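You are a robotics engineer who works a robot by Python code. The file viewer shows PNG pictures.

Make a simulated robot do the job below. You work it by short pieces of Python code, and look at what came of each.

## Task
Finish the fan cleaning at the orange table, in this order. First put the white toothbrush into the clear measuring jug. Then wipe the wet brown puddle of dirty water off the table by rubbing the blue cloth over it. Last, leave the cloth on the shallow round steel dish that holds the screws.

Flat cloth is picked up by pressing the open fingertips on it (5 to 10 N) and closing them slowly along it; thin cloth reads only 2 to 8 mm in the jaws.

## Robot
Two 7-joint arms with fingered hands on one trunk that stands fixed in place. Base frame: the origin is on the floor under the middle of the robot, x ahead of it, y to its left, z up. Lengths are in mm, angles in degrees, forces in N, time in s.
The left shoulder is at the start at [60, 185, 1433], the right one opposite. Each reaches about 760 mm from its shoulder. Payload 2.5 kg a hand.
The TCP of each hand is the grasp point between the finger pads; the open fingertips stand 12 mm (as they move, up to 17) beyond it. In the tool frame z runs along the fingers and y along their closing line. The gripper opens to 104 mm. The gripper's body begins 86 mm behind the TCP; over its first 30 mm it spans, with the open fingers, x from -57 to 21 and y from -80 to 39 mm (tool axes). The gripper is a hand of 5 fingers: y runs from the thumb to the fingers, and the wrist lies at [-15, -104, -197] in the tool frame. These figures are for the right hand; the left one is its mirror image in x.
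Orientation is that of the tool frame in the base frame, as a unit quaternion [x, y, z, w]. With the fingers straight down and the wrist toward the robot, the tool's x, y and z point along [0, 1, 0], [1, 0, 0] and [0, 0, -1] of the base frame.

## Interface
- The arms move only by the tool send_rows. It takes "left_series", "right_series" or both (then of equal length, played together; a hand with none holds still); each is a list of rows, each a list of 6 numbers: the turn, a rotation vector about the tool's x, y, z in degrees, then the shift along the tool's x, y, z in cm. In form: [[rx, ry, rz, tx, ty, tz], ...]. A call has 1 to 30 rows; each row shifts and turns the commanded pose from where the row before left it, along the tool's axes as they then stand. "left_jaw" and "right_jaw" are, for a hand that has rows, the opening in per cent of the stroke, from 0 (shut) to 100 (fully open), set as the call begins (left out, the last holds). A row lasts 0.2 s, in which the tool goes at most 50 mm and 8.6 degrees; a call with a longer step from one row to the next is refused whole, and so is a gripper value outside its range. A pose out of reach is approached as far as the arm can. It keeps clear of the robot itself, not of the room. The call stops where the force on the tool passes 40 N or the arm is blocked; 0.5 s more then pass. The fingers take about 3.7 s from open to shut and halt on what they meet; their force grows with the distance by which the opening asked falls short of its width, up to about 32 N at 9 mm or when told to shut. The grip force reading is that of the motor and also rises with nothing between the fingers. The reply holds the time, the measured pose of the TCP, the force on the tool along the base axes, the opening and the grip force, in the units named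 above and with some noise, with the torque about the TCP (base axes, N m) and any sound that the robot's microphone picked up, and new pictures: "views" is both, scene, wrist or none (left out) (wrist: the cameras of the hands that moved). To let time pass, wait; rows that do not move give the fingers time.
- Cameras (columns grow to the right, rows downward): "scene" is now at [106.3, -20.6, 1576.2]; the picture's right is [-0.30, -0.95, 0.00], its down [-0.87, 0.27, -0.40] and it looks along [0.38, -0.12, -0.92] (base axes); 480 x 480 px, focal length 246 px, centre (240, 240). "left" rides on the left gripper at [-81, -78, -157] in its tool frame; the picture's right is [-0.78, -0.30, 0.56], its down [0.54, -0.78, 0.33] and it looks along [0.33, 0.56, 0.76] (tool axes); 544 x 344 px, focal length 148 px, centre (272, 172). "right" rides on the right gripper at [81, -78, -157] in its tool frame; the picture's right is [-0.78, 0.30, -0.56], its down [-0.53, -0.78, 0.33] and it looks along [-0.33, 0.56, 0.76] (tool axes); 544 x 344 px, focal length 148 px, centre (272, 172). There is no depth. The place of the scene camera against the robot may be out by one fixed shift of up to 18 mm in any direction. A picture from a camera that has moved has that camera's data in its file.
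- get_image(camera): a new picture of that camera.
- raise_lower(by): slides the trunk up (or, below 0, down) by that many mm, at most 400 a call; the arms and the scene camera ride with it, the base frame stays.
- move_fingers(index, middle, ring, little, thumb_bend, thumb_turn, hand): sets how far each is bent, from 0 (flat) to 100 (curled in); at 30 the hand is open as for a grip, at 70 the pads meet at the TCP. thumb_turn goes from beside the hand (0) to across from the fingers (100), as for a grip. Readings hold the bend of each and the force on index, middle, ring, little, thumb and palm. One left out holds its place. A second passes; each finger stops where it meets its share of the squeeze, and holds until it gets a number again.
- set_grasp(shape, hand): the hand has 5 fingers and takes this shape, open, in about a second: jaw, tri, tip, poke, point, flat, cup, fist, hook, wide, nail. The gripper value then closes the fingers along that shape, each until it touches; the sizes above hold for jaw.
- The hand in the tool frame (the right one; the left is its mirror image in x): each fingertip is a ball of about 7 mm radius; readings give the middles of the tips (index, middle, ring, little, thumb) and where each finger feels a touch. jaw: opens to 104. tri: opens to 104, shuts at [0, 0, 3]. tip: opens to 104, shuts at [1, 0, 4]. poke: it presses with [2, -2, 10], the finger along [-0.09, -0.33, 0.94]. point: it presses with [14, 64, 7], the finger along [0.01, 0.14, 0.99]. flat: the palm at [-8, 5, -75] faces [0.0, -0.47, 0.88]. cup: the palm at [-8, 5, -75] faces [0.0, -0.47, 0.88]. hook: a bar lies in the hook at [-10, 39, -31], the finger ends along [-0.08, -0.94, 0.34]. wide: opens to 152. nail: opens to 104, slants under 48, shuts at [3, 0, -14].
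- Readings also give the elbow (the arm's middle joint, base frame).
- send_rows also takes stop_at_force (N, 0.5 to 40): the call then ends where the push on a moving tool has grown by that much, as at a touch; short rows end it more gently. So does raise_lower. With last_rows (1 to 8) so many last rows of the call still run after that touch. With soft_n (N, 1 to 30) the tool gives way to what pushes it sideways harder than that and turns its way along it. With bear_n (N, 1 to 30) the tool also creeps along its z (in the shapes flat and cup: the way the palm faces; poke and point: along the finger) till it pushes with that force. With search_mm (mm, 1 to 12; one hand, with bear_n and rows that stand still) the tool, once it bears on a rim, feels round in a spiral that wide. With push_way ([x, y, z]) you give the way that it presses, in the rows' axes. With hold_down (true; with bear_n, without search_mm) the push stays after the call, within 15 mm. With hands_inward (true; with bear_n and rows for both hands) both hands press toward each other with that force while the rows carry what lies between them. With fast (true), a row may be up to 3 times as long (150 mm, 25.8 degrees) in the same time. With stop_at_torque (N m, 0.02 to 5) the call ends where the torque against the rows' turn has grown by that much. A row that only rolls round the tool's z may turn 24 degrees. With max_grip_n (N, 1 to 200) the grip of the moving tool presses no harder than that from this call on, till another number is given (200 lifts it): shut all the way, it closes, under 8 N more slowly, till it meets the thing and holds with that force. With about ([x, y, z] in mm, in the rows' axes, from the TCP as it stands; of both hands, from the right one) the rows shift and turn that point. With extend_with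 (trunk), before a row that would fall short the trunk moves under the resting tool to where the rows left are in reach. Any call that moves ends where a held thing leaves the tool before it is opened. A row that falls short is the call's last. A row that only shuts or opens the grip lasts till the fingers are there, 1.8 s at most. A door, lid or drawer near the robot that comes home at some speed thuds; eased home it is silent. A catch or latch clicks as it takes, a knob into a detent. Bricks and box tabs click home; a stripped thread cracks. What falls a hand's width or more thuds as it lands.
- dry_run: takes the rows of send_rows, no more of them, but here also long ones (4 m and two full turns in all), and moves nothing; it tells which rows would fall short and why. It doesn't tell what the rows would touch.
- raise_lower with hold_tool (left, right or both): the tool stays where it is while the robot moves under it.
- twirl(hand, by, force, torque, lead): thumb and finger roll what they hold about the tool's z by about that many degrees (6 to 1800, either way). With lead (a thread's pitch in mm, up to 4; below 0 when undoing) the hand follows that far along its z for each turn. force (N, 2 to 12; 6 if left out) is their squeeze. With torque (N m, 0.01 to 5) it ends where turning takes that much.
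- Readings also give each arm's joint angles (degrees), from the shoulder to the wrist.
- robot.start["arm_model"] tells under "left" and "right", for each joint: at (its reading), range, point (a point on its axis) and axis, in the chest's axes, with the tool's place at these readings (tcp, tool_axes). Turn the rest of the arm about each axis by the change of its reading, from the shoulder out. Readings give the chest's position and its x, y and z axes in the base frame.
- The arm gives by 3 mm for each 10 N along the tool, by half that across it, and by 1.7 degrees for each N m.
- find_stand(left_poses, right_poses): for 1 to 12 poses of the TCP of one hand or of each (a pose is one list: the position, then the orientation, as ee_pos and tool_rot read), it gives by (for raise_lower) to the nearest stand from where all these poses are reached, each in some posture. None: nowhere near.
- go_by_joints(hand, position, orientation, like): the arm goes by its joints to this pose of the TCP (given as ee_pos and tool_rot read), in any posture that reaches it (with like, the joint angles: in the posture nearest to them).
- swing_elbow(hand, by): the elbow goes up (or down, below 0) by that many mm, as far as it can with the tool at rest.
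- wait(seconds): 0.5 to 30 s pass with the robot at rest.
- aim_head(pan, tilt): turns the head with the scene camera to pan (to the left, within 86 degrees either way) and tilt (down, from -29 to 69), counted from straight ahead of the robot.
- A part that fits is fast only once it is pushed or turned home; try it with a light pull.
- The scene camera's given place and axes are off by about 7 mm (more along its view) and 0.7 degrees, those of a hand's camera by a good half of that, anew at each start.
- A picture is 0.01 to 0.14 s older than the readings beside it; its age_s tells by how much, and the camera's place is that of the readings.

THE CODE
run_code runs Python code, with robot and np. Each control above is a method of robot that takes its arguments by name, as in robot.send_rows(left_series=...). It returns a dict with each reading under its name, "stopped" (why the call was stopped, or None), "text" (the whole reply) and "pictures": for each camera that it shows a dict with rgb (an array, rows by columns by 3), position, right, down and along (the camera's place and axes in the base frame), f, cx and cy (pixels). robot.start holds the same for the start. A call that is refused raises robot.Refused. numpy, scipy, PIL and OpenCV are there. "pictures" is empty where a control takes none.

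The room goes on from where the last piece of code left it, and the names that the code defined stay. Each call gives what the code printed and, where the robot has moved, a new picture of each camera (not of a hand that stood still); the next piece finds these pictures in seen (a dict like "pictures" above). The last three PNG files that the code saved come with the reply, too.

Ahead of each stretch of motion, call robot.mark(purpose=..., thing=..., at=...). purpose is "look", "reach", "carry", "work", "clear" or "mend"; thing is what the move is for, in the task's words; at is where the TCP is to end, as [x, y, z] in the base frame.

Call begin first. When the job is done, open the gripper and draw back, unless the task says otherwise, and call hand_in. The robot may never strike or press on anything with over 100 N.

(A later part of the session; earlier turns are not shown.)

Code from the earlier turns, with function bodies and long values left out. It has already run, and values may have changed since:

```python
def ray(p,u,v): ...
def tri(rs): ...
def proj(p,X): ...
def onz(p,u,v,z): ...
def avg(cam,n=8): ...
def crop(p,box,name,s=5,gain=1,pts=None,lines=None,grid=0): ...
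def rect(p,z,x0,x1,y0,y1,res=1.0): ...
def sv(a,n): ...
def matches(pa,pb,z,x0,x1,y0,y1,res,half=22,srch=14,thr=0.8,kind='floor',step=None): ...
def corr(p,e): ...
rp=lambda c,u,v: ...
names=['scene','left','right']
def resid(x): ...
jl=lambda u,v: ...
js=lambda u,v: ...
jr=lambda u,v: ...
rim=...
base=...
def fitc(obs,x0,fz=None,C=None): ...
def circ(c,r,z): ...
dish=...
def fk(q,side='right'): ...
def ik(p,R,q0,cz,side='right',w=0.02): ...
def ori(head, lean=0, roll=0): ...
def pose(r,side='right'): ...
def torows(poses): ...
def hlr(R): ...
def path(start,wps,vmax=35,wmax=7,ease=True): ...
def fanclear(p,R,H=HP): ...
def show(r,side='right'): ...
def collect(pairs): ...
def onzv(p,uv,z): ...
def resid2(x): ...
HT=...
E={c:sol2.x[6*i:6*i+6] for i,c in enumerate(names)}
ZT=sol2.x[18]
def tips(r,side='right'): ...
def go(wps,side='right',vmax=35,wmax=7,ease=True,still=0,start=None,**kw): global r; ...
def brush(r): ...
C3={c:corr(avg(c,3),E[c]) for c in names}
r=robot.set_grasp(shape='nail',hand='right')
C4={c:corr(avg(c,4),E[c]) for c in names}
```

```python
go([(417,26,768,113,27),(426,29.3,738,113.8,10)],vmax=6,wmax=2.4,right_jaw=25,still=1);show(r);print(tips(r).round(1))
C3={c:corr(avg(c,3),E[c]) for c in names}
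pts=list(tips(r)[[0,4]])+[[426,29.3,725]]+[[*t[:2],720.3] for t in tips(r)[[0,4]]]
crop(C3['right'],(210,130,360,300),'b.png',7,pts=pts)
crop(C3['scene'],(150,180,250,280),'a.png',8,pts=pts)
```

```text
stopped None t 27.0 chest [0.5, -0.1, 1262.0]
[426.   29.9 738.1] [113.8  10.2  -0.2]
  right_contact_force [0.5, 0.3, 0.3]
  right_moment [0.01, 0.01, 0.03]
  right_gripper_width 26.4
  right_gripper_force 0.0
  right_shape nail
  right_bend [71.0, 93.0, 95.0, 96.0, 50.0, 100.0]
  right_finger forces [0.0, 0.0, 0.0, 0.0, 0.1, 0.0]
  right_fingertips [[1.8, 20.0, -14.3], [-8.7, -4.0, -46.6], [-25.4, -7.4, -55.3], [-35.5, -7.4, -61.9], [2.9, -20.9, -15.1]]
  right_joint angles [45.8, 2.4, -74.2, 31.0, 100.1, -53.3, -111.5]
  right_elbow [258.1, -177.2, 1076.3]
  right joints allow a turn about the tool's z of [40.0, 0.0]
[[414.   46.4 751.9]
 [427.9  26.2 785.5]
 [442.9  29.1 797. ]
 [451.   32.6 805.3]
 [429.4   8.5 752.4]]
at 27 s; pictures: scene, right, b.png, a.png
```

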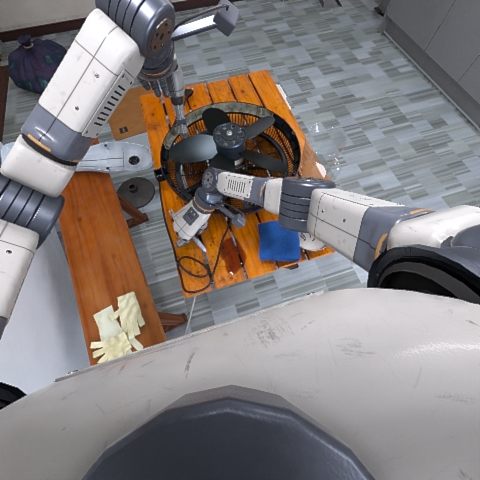

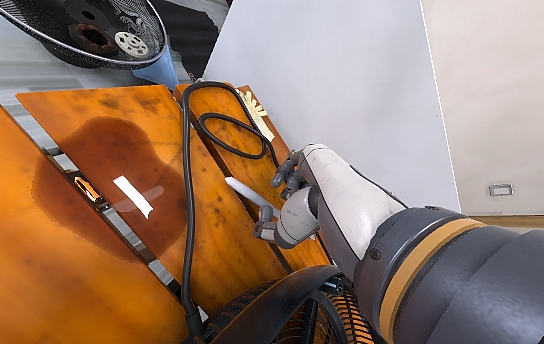

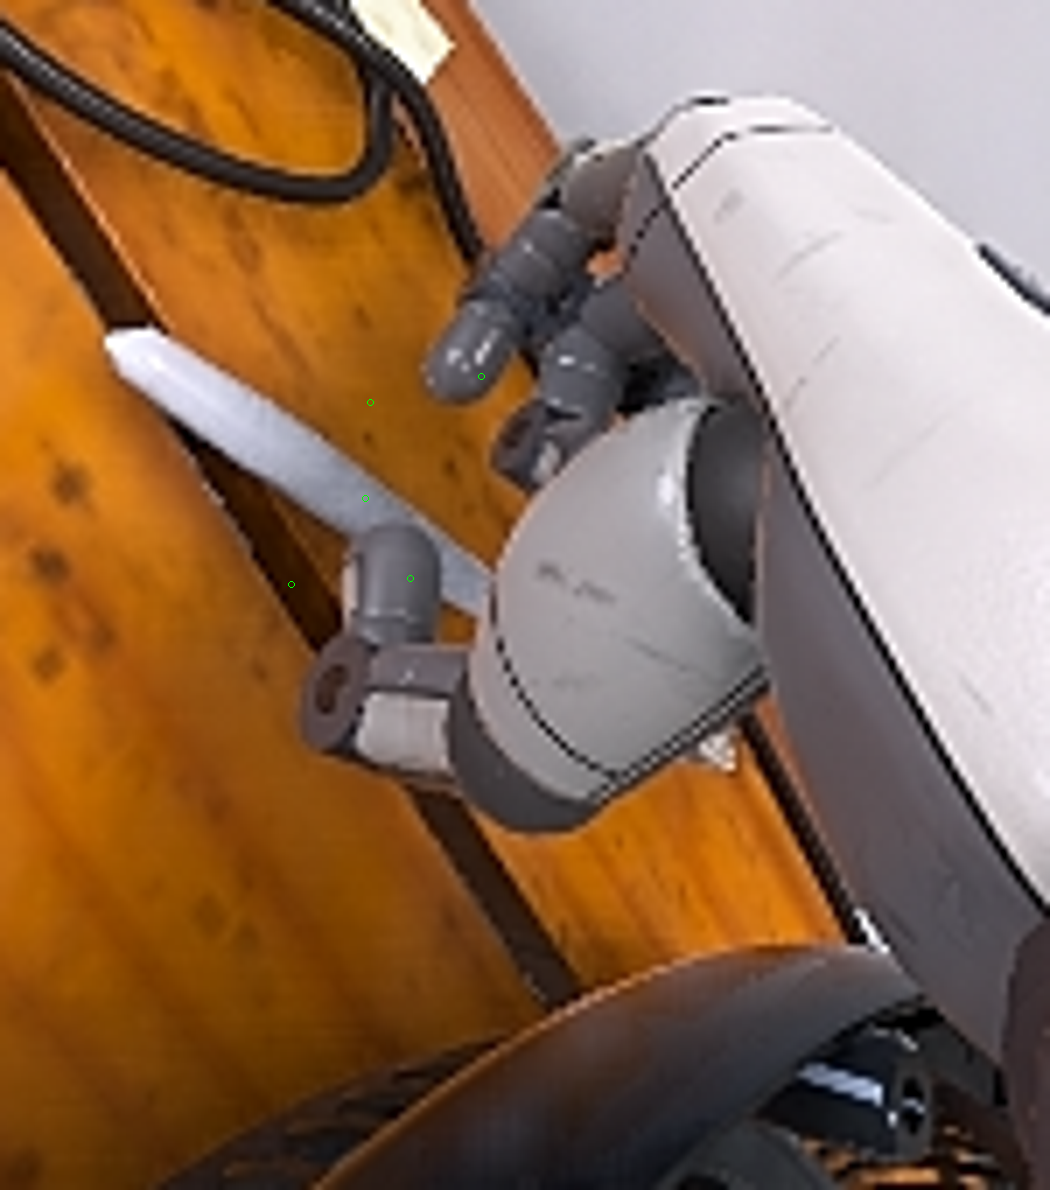

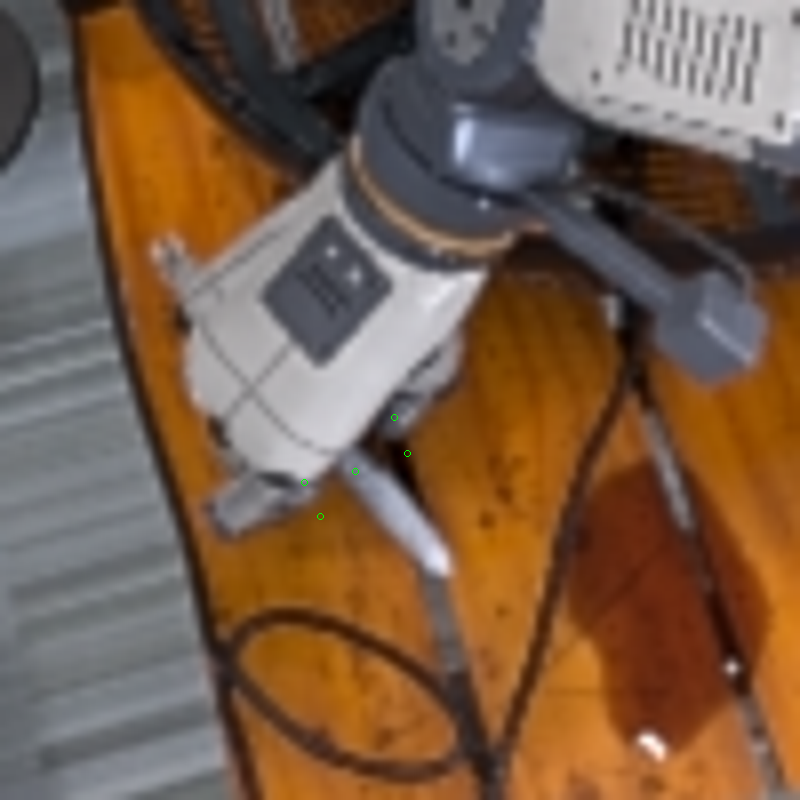

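```python
r=robot.raise_lower(by=-21,stop_at_force=3);show(r);print(tips(r).round(1))
C3={c:corr(avg(c,3),E[c]) for c in names}
pts=list(tips(r)[[0,4]])+[[426,29.3,725]]+[[*t[:2],720.3] for t in tips(r)[[0,4]]]
crop(C3['right'],(210,130,360,300),'b.png',7,pts=pts)
```

```text
stopped None t 29.1 chest [-0.0, -0.9, 1241.8]
[426.1  29.4 718. ] [113.9  10.2   0. ]
  right_contact_force [0.7, -0.5, 1.0]
  right_moment [-0.01, -0.01, 0.0]
  right_gripper_width 26.4
  right_gripper_force 0.1
  right_shape nail
  right_bend [71.0, 93.0, 95.0, 96.0, 50.0, 100.0]
  right_finger forces [0.0, 0.0, 0.0, 0.0, 0.1, 0.0]
  right_fingertips [[1.8, 20.0, -14.3], [-8.7, -4.0, -46.6], [-25.4, -7.4, -55.3], [-35.5, -7.4, -61.9], [2.9, -20.9, -15.1]]
  right_joint angles [45.8, 2.6, -74.5, 31.5, 100.2, -53.1, -111.2]
  right_elbow [256.6, -177.6, 1055.7]
[[414.1  46.  731.7]
 [428.   25.9 765.4]
 [443.   28.8 776.9]
 [451.   32.4 785.2]
 [429.5   8.1 732.4]]
at 29 s; pictures: scene, right, left, b.png
```

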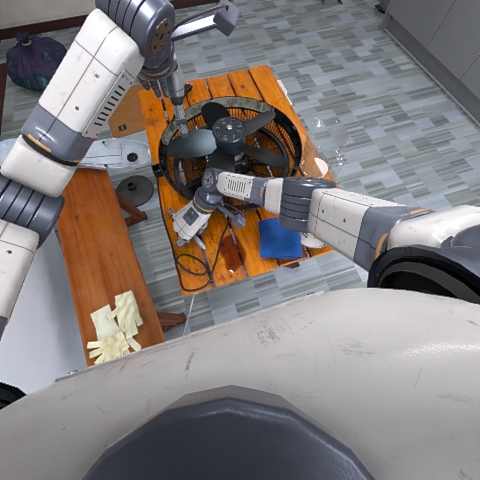

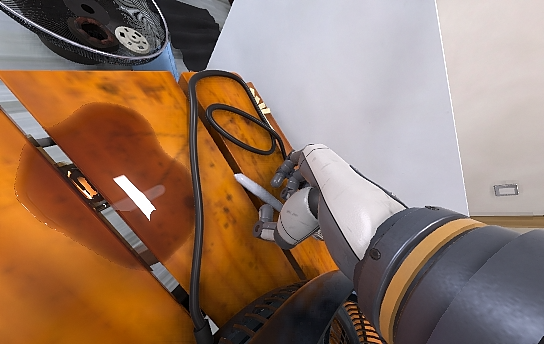

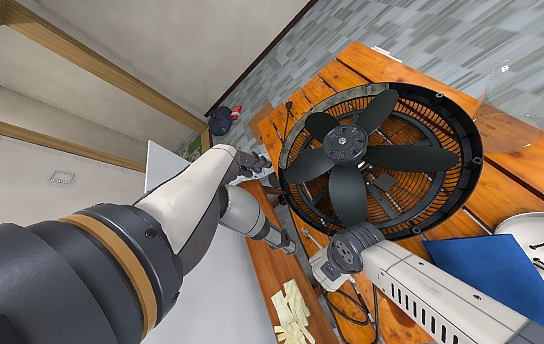

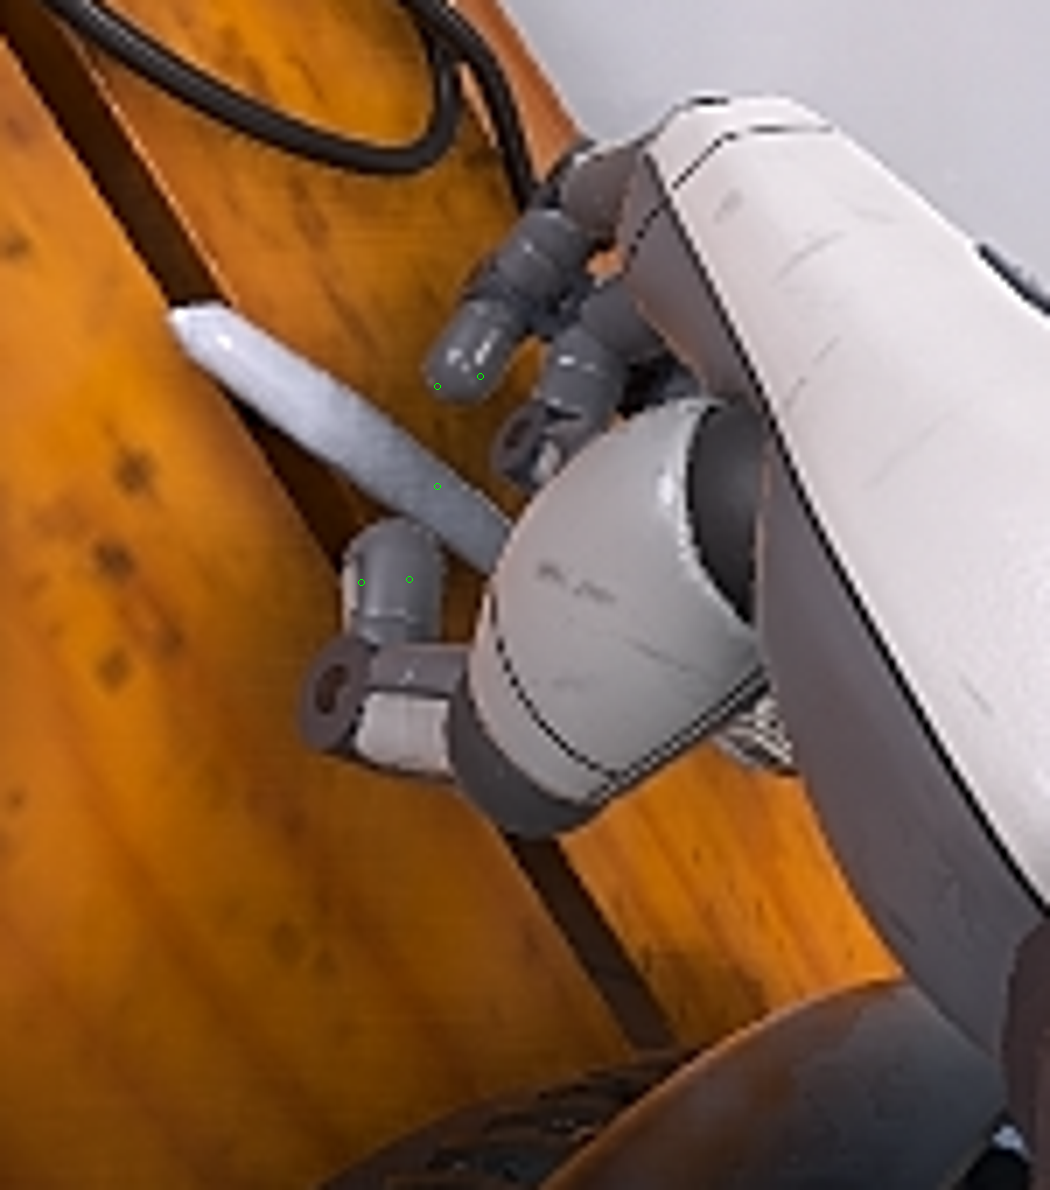

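```python
def down(r):return (pose(r)[1].T@[0,0,-1.]).tolist()
R=pose(r)[1]
r=robot.send_rows(right_series=[[0,0,0,*(R.T@[0.1,0.05,-0.1])]]*2+[[0.]*6]*3,bear_n=3,push_way=down(r));show(r);print(tips(r).round(1))
C3={c:corr(avg(c,3),E[c]) for c in names}
pts=list(tips(r)[[0,4]])+[[426,29.3,725]]
crop(C3['right'],(210,130,360,300),'b.png',7,pts=pts)
```

```text
stopped None t 30.5 chest [-0.3, -1.0, 1241.8]
[427.7  29.4 713.9] [113.9  10.2  -0.1]
  right_contact_force [-1.0, -0.4, 4.7]
  right_mean force [-0.82, -0.32, 4.09]
  right_moment [0.05, 0.05, 0.01]
  right_gripper_width 25.5
  right_gripper_force 0.0
  right_shape nail
  right_bend [71.0, 93.0, 95.0, 96.0, 50.0, 100.0]
  right_finger forces [4.5, 0.0, 0.0, 0.1, 0.0, 0.0]
  right_fingertips [[2.3, 18.6, -13.8], [-8.7, -4.0, -46.6], [-25.4, -7.4, -55.3], [-35.5, -7.4, -61.9], [2.3, -21.6, -15.4]]
  right_touch [[5.8, 15.2, -7.2], None, None, None, None]
  right_joint angles [46.1, -0.2, -73.3, 25.7, 101.2, -53.9, -114.9]
  right_elbow [260.0, -162.2, 1061.2]
  right joints allow a turn about the tool's z of [40.0, 0.0]
[[415.9  44.5 727.1]
 [429.6  25.8 761.3]
 [444.6  28.7 772.8]
 [452.6  32.3 781.1]
 [431.9   7.6 728.6]]
at 31 s; pictures: scene, right, b.png
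```

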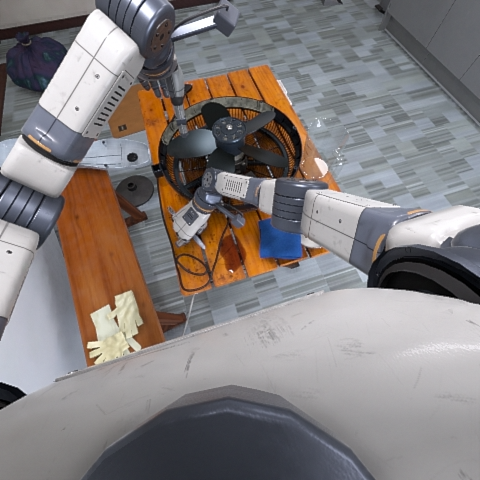

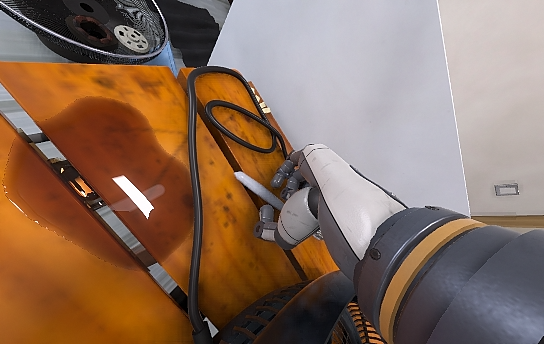

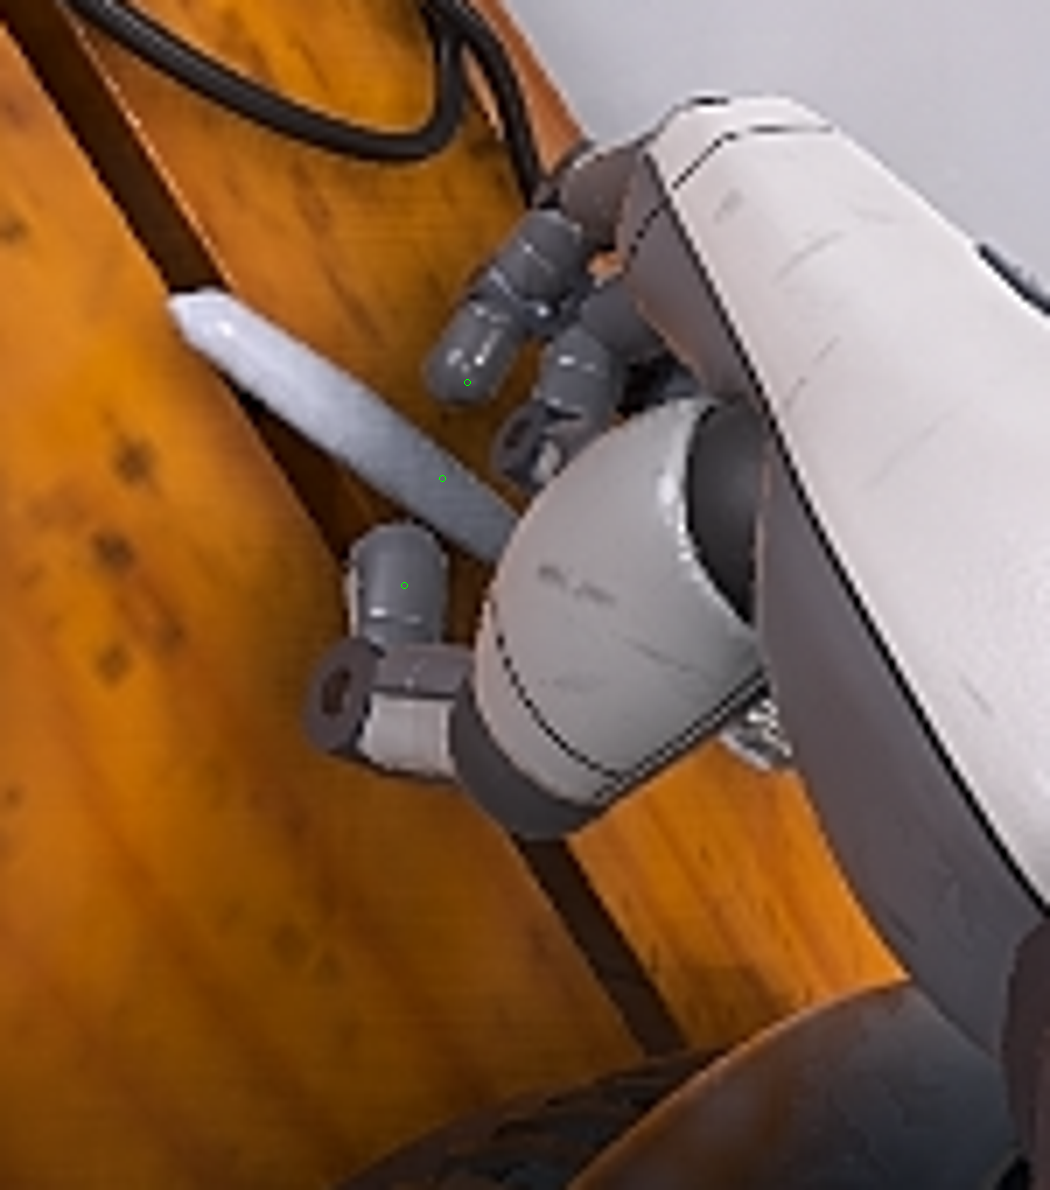

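```python
r=robot.send_rows(right_series=[[-0.5,0,0,0,0,0]]*2+[[0.]*6]*6,bear_n=3,push_way=down(r),right_jaw=0,max_grip_n=5);show(r);print(tips(r).round(1))
C3={c:corr(avg(c,3),E[c]) for c in names}
pts=list(tips(r)[[0,4]])+[[426,29.3,725]]
crop(C3['right'],(210,130,360,300),'b.png',7,pts=pts)
```

```text
stopped None t 32.6 chest [-0.3, -1.0, 1241.8]
[427.5  28.8 715.4] [113.9  10.   -1.2]
  right_contact_force [-0.8, -1.2, 3.8]
  right_mean force [-0.19, -0.14, 3.02]
  right_moment [0.01, 0.02, 0.01]
  right_gripper_width 7.9
  right_gripper_force 5.3
  right_shape nail
  right_bend [75.0, 97.0, 99.0, 100.0, 50.0, 100.0]
  right_finger forces [8.2, 0.0, 0.0, 0.0, 6.6, 0.1]
  right_fingertips [[3.6, 6.6, -13.6], [-8.0, -3.1, -53.7], [-25.0, -7.0, -60.4], [-36.0, -7.6, -67.5], [3.2, -15.4, -15.2]]
  right_touch [[2.3, 2.8, -9.2], None, None, None, [2.1, -10.3, -13.0]]
  right_joint angles [46.3, -1.2, -72.0, 22.8, 102.3, -55.2, -117.5]
  right_elbow [258.3, -162.3, 1060.0]
  right joints allow a turn about the tool's z of [40.0, 0.0]
[[419.5  32.2 728.3]
 [427.9  24.4 769.6]
 [443.8  27.  779.1]
 [452.9  30.2 787.9]
 [428.6  12.1 729.5]]
at 33 s; pictures: scene, right, b.png
```

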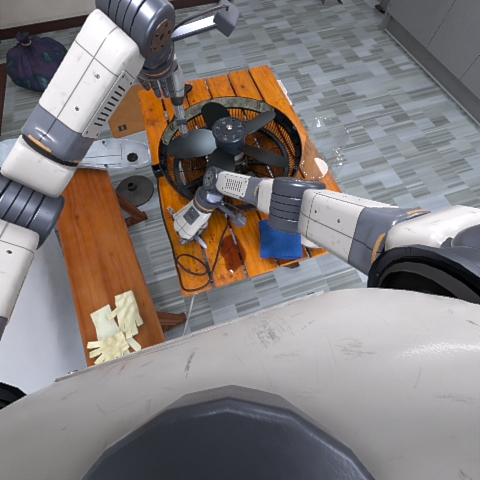

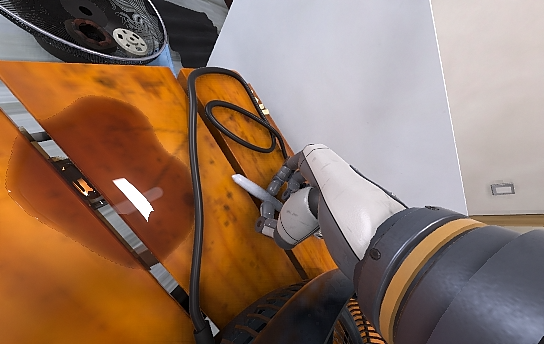

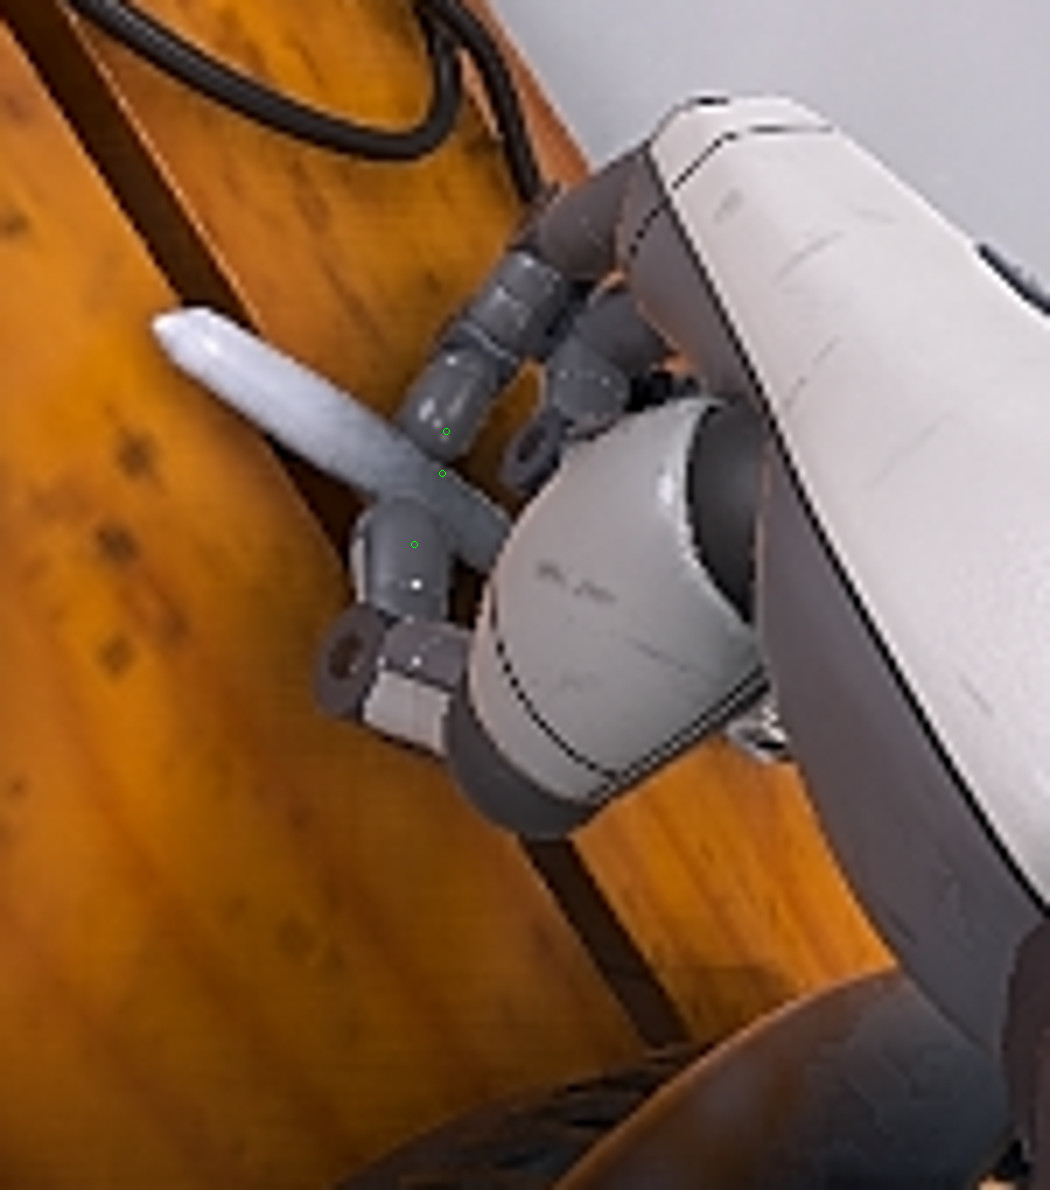

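```python
robot.mark(purpose='carry',thing='white toothbrush',at=[570,-410,875])
R=pose(r)[1]
r=robot.send_rows(right_series=[[0,0,0,*(R.T@[0,0,d])] for d in(0.4,0.6,0.8)]);show(r);print(tips(r).round(1))
C3={c:corr(avg(c,3),E[c]) for c in names}
pts=list(tips(r)[[0,4]])+[[426,29.3,725]]
crop(C3['right'],(210,130,360,300),'b.png',7,pts=pts)
```

```text
stopped None t 33.7 chest [-0.0, -0.9, 1241.8]
[427.5  30.6 730.7] [113.9  10.1  -0.9]
  right_contact_force [-0.4, 0.2, -0.2]
  right_moment [0.03, 0.0, 0.02]
  right_gripper_width 8.9
  right_gripper_force 3.1
  right_shape nail
  right_bend [75.0, 98.0, 100.0, 100.0, 50.0, 100.0]
  right_finger forces [2.7, 0.0, 0.0, 0.0, 2.7, 0.0]
  right_fingertips [[3.6, 6.6, -13.6], [-8.0, -3.1, -53.7], [-24.7, -4.1, -61.8], [-36.6, -7.3, -66.9], [2.5, -16.9, -14.9]]
  right_touch [[3.1, 1.9, -13.7], None, None, None, [2.4, -9.6, -14.4]]
  right_joint angles [46.3, 4.7, -74.0, 35.8, 99.5, -54.2, -108.4]
  right_elbow [257.3, -189.1, 1059.4]
  right joints allow a turn about the tool's z of [40.0, -10.0]
[[419.5  34.  743.6]
 [427.8  26.4 784.9]
 [442.   31.4 795.8]
 [453.2  32.8 802.8]
 [429.9  12.9 744.7]]
at 34 s; pictures: scene, right, b.png
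```

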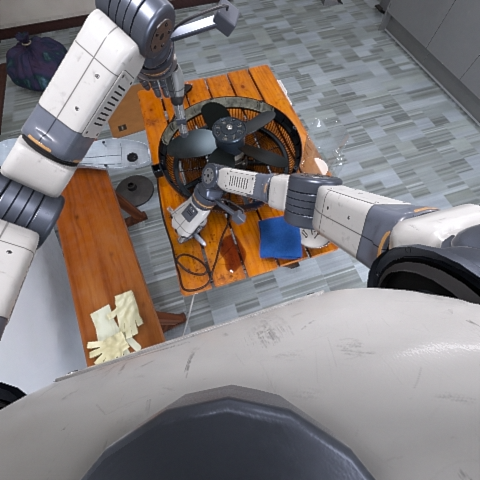

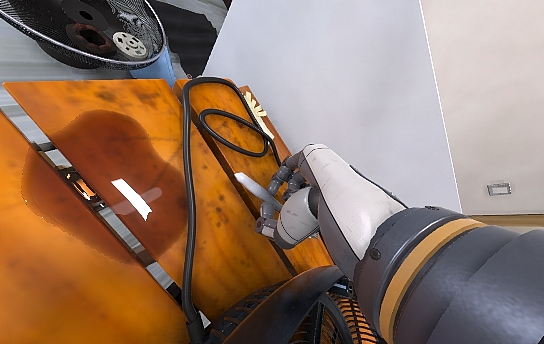

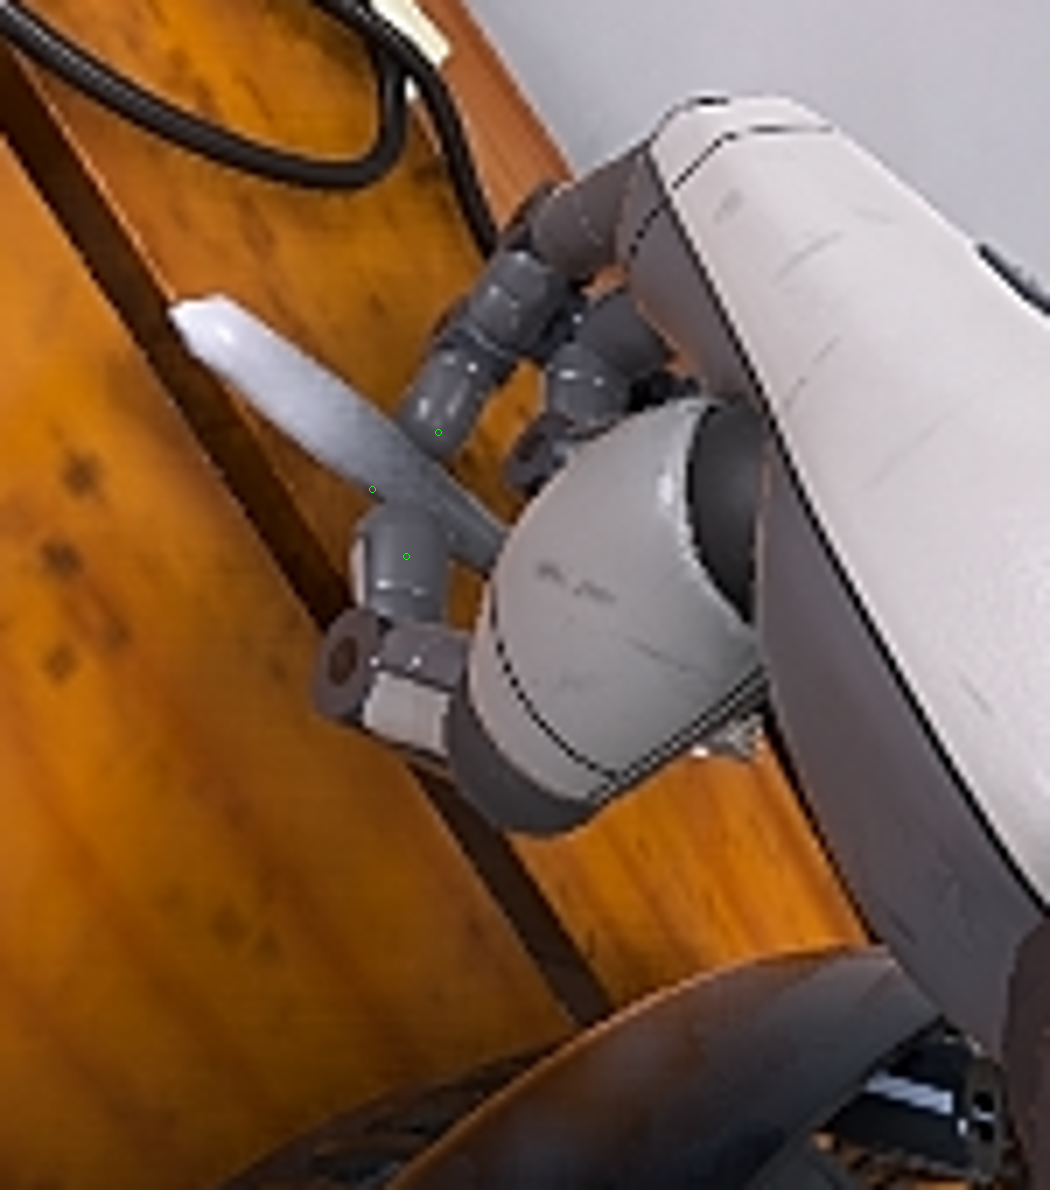

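```python
R=pose(r)[1]
r=robot.send_rows(right_series=[[0,0,0,*(R.T@[-0.2*d,-0.09*d,d])] for d in(0.4,0.6,0.8,0.8,0.8,0.8)],right_jaw=0,max_grip_n=8);show(r);print(tips(r).round(1))
C3={c:corr(avg(c,3),E[c]) for c in names}
def brush(r,a=10):
    p,R=pose(r);a=np.radians(a);return [p+R@(np.array([3,-4,-14])+s*np.array([-np.cos(a),0.02,np.sin(a)])) for s in(-55,0,125)]
crop(C3['right'],(210,130,360,300),'b.png',7,pts=brush(r,10)+brush(r,20)+brush(r,30))
crop(C3['left'],(280,200,380,300),'c.png',8,pts=brush(r,10)+brush(r,20)+brush(r,30))
crop(C3['scene'],(140,180,240,280),'a.png',8,pts=brush(r,10)+brush(r,20)+brush(r,30))
```

```text
stopped None t 35.3 chest [-0.0, -0.9, 1241.8]
[418.8  25.6 771.1] [113.8  10.   -0.9]
  right_contact_force [-0.8, 0.3, -1.0]
  right_moment [0.04, 0.0, -0.03]
  right_gripper_width 8.4
  right_gripper_force 3.2
  right_shape nail
  right_bend [75.0, 97.0, 100.0, 100.0, 50.0, 100.0]
  right_finger forces [3.0, 0.0, 0.0, 0.0, 3.0, 0.0]
  right_fingertips [[3.6, 6.6, -13.6], [-8.0, -3.1, -53.7], [-25.0, -5.7, -61.5], [-36.6, -7.3, -66.9], [2.5, -16.9, -14.9]]
  right_touch [[2.9, 1.4, -13.1], None, None, None, [1.8, -11.6, -13.6]]
  right_joint angles [47.7, 15.0, -76.1, 57.7, 94.8, -54.1, -93.1]
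  right_elbow [260.0, -237.1, 1069.9]
  right joints allow a turn about the tool's z of [110.0, -40.0]
[[410.8  29.  784. ]
 [419.1  21.4 825.3]
 [434.2  25.1 835.9]
 [444.5  27.8 843.2]
 [421.1   7.9 785.1]]
at 35 s; pictures: scene, right, b.png, c.png, a.png
```

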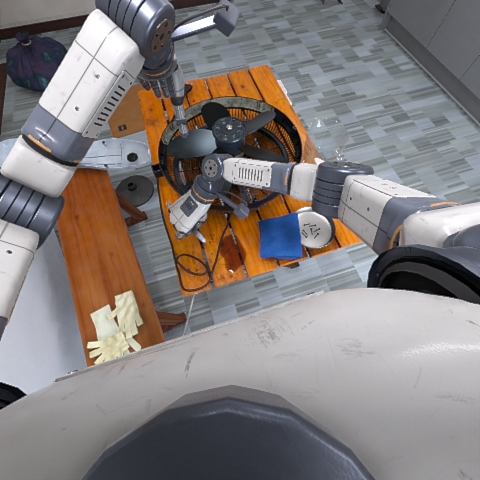

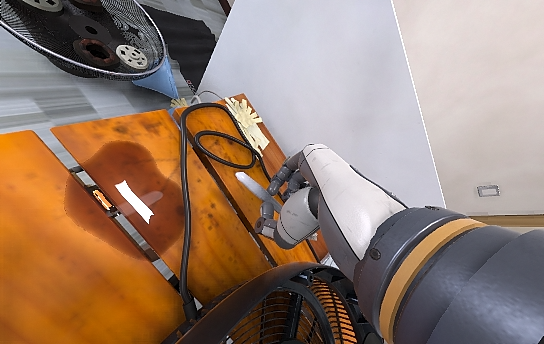

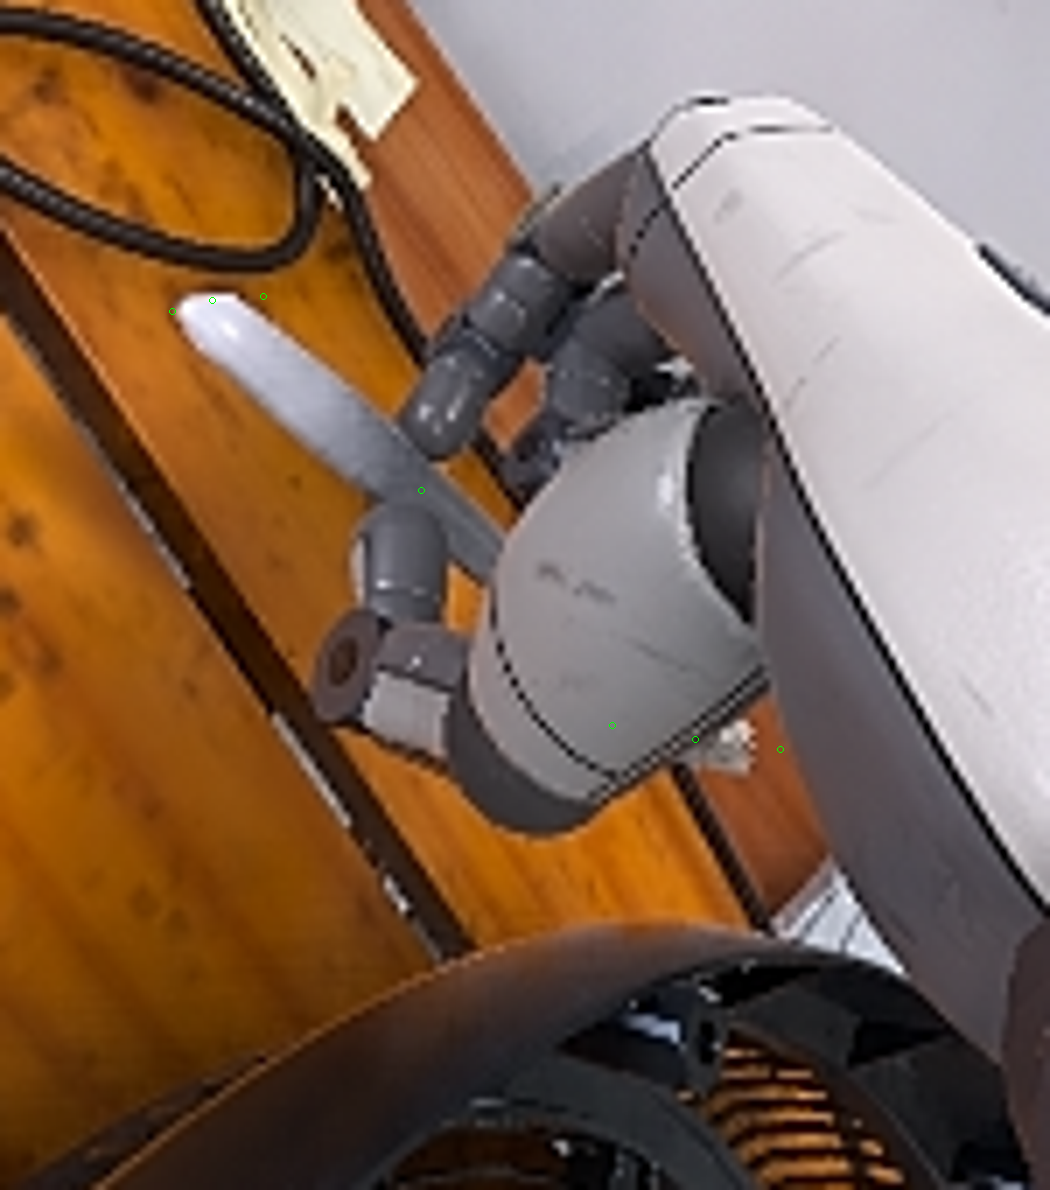

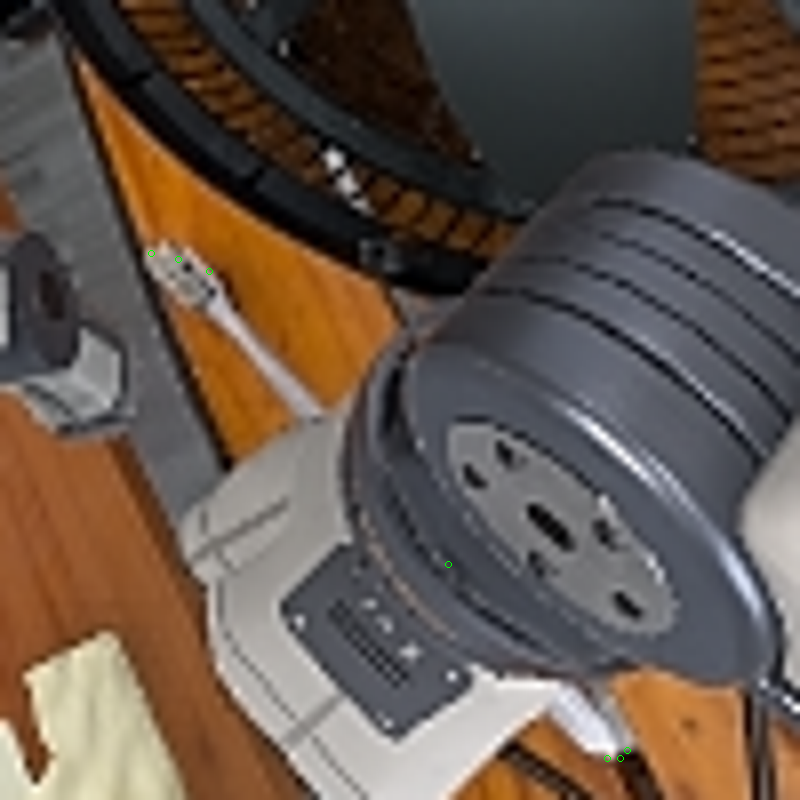

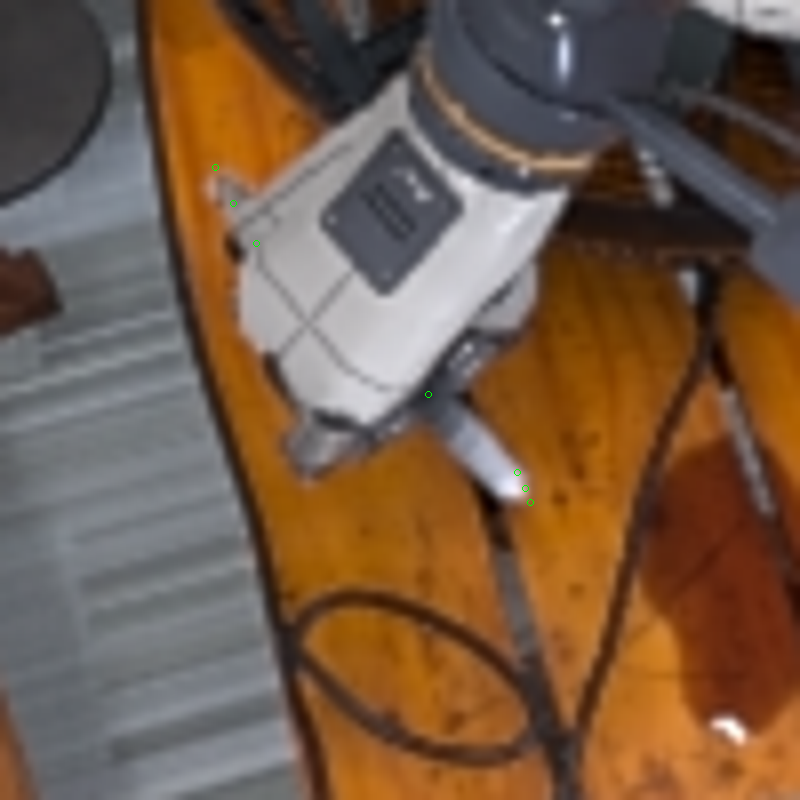

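```python
JC=np.array([553,-425.5,0]);PIN=np.array([3,-4,-14.])
def jugpose(off,z,h=-50,L=-45):
    u=np.array([np.cos(np.radians(h+90)),np.sin(np.radians(h+90)),0])
    return (*(JC+u*off+[0,0,z]-ori(h,L)@PIN),h,L,0)
wps=[(360,-30,825,103,10,0),(340,-160,890,60,-8,0),(410,-300,962,5,-28,0),jugpose(55,1005)]
pp=path(pose(r),wps,26,6.3);print(len(pp))
q=np.array(r['right_joint angles']);cz=1241.8
pl,Rl=pose(r,'left');LH=pl+np.array([[0,-60,2],[0,-60,-50],[0,-60,-100],[-81,-78,-157],[0,60,0],[15,-104,-197]])@Rl.T
for p,R in pp[::2]:
    q,e=ik(p,R,q,cz);w=p+R@[-15,-104,-197]
    tip=np.array([PIN+125*np.array([-np.cos(a),0,np.sin(a)]) for a in(0.26,0.5)])
    print(p.round(0),q.round(0),round(e,1),fanclear(p,R,HT),fanclear(p,R,tip),(p+R@tip[0]).round(0),np.linalg.norm(LH-w,axis=1).min().round(0))
print(robot.dry_run(right_series=torows(pp)[:30])['text'])
```

```text
32
[419.  26. 771.] [ 48.  15. -76.  57.  95. -54. -93.] 0.0 (4, 757) (29, 744) [529.  70. 774.] 106.0
[392.   7. 792.] [ 47.  25. -78.  76.  89. -51. -80.] 0.0 (20, 779) (21, 766) [505.  45. 795.] 114.0
[362. -24. 821.] [ 45.  38. -77.  96.  81. -48. -63.] 0.0 (43, 808) (11, 794) [479.   1. 823.] 148.0
[351. -65. 846.] [ 43.  49. -74. 107.  77. -46. -49.] 0.0 (65, 834) (2, 814) [470. -63. 843.] 189.0
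[ 345. -100.  862.] [ 42.  56. -72. 111.  78. -46. -38.] 0.0 (75, 851) (9, 821) [ 461. -121.  849.] 213.0
[ 341. -131.  876.] [ 41.  63. -70. 114.  83. -44. -31.] 0.0 (62, 865) (12, 824) [ 450. -174.  851.] 226.0
[ 340. -163.  891.] [ 40.  71. -68. 115.  89. -41. -25.] 0.0 (59, 879) (22, 830) [ 436. -225.  856.] 246.0
[ 345. -195.  909.] [ 39.  78. -66. 114.  97. -38. -22.] 0.0 (66, 895) (47, 840) [ 424. -274.  865.] 269.0
[ 358. -228.  926.] [ 39.  83. -65. 112. 105. -35. -19.] 0.0 (67, 912) (72, 850) [ 417. -317.  874.] 294.0
[ 376. -258.  942.] [ 39.  87. -64. 108. 113. -33. -16.] 0.0 (69, 928) (93, 860) [ 414. -354.  882.] 317.0
[ 397. -286.  956.] [ 40.  89. -64. 105. 118. -31. -11.] 0.0 (78, 941) (108, 868) [ 414. -383.  888.] 337.0
[ 421. -310.  966.] [ 40.  90. -63. 102. 118. -27.  -1.] 0.0 (88, 950) (117, 873) [ 416. -403.  892.] 350.0
[ 453. -332.  975.] [ 41.  88. -63.  98. 111. -23.  14.] 0.0 (99, 955) (116, 878) [ 430. -417.  895.] 354.0
[ 494. -352.  982.] [ 44.  84. -63.  94.  95. -21.  38.] 0.0 (110, 959) (107, 881) [ 456. -426.  897.] 349.0
[ 542. -370.  989.] [ 45.  77. -60.  88.  72. -23.  66.] 0.0 (112, 962) (96, 884) [ 493. -430.  898.] 335.0
[ 591. -385.  992.] [ 46.  67. -55.  80.  53. -29.  86.] 0.0 (104, 963) (87, 885) [ 536. -431.  897.] 317.0
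every row is in reach
right fingertips at the last pose, as now bent (base frame): [[592.0, -394.0, 1007.0], [559.0, -411.0, 1027.0], [544.0, -421.0, 1021.0], [534.0, -429.0, 1016.0], [575.0, -377.0, 1007.0]]
at 35 s; pictures: scene
```

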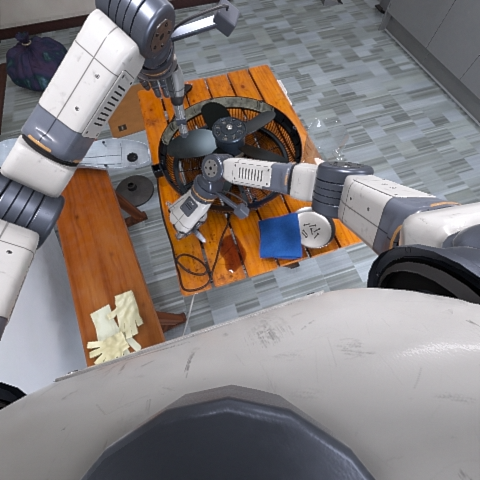

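```python
wps=[(355,-30,840,103,10,0),(338,-160,908,60,-8,0),(415,-300,970,5,-28,0),jugpose(55,1005)]
pp=path(pose(r),wps,28,6.8);print(len(pp))
go(wps,vmax=28,wmax=6.8);show(r);print(tips(r).round(1))
C3={c:corr(avg(c,4),E[c]) for c in names}
L=[circ(JC,58.5,866.5),circ(JC,47.5,723)]
pts=brush(r,15)+brush(r,30)
crop(C3['right'],(150,130,400,344),'b.png',5,pts=pts,lines=L)
crop(C3['left'],(424,0,544,180),'c.png',6,pts=pts,lines=L)
crop(C3['scene'],(280,50,420,200),'a.png',7,pts=pts,lines=L)
```

```text
31
stopped None t 41.7 chest [1.6, -0.4, 1243.8]
[ 604.1 -387.4  994.3] [-49.7 -45.2  -0.3]
  right_contact_force [-0.5, 0.7, -1.1]
  right_moment [0.02, -0.03, -0.02]
  right_gripper_width 6.5
  right_gripper_force 3.5
  right_shape nail
  right_bend [75.0, 100.0, 100.0, 100.0, 50.0, 100.0]
  right_finger forces [4.2, 0.0, 0.0, 0.1, 4.1, 0.1]
  right_fingertips [[4.0, 7.4, -13.6], [-8.2, -3.5, -58.7], [-25.3, -5.3, -64.6], [-37.0, -5.7, -70.1], [2.6, -16.0, -13.6]]
  right_touch [[2.9, 1.7, -12.1], None, None, None, [1.6, -9.6, -13.6]]
  right_joint angles [51.3, 65.3, -60.4, 76.9, 48.7, -28.4, 92.7]
  right_elbow [167.0, -421.5, 1167.1]
  right joints allow a turn about the tool's z of [80.0, -20.0]
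[[ 603.6 -397.4 1006.7]
 [ 565.4 -415.2 1029.8]
 [ 551.9 -424.3 1021.8]
 [ 542.3 -431.8 1017.4]
 [ 587.8 -380.2 1005.7]]
at 42 s; pictures: scene, right, b.png, c.png, a.png
```

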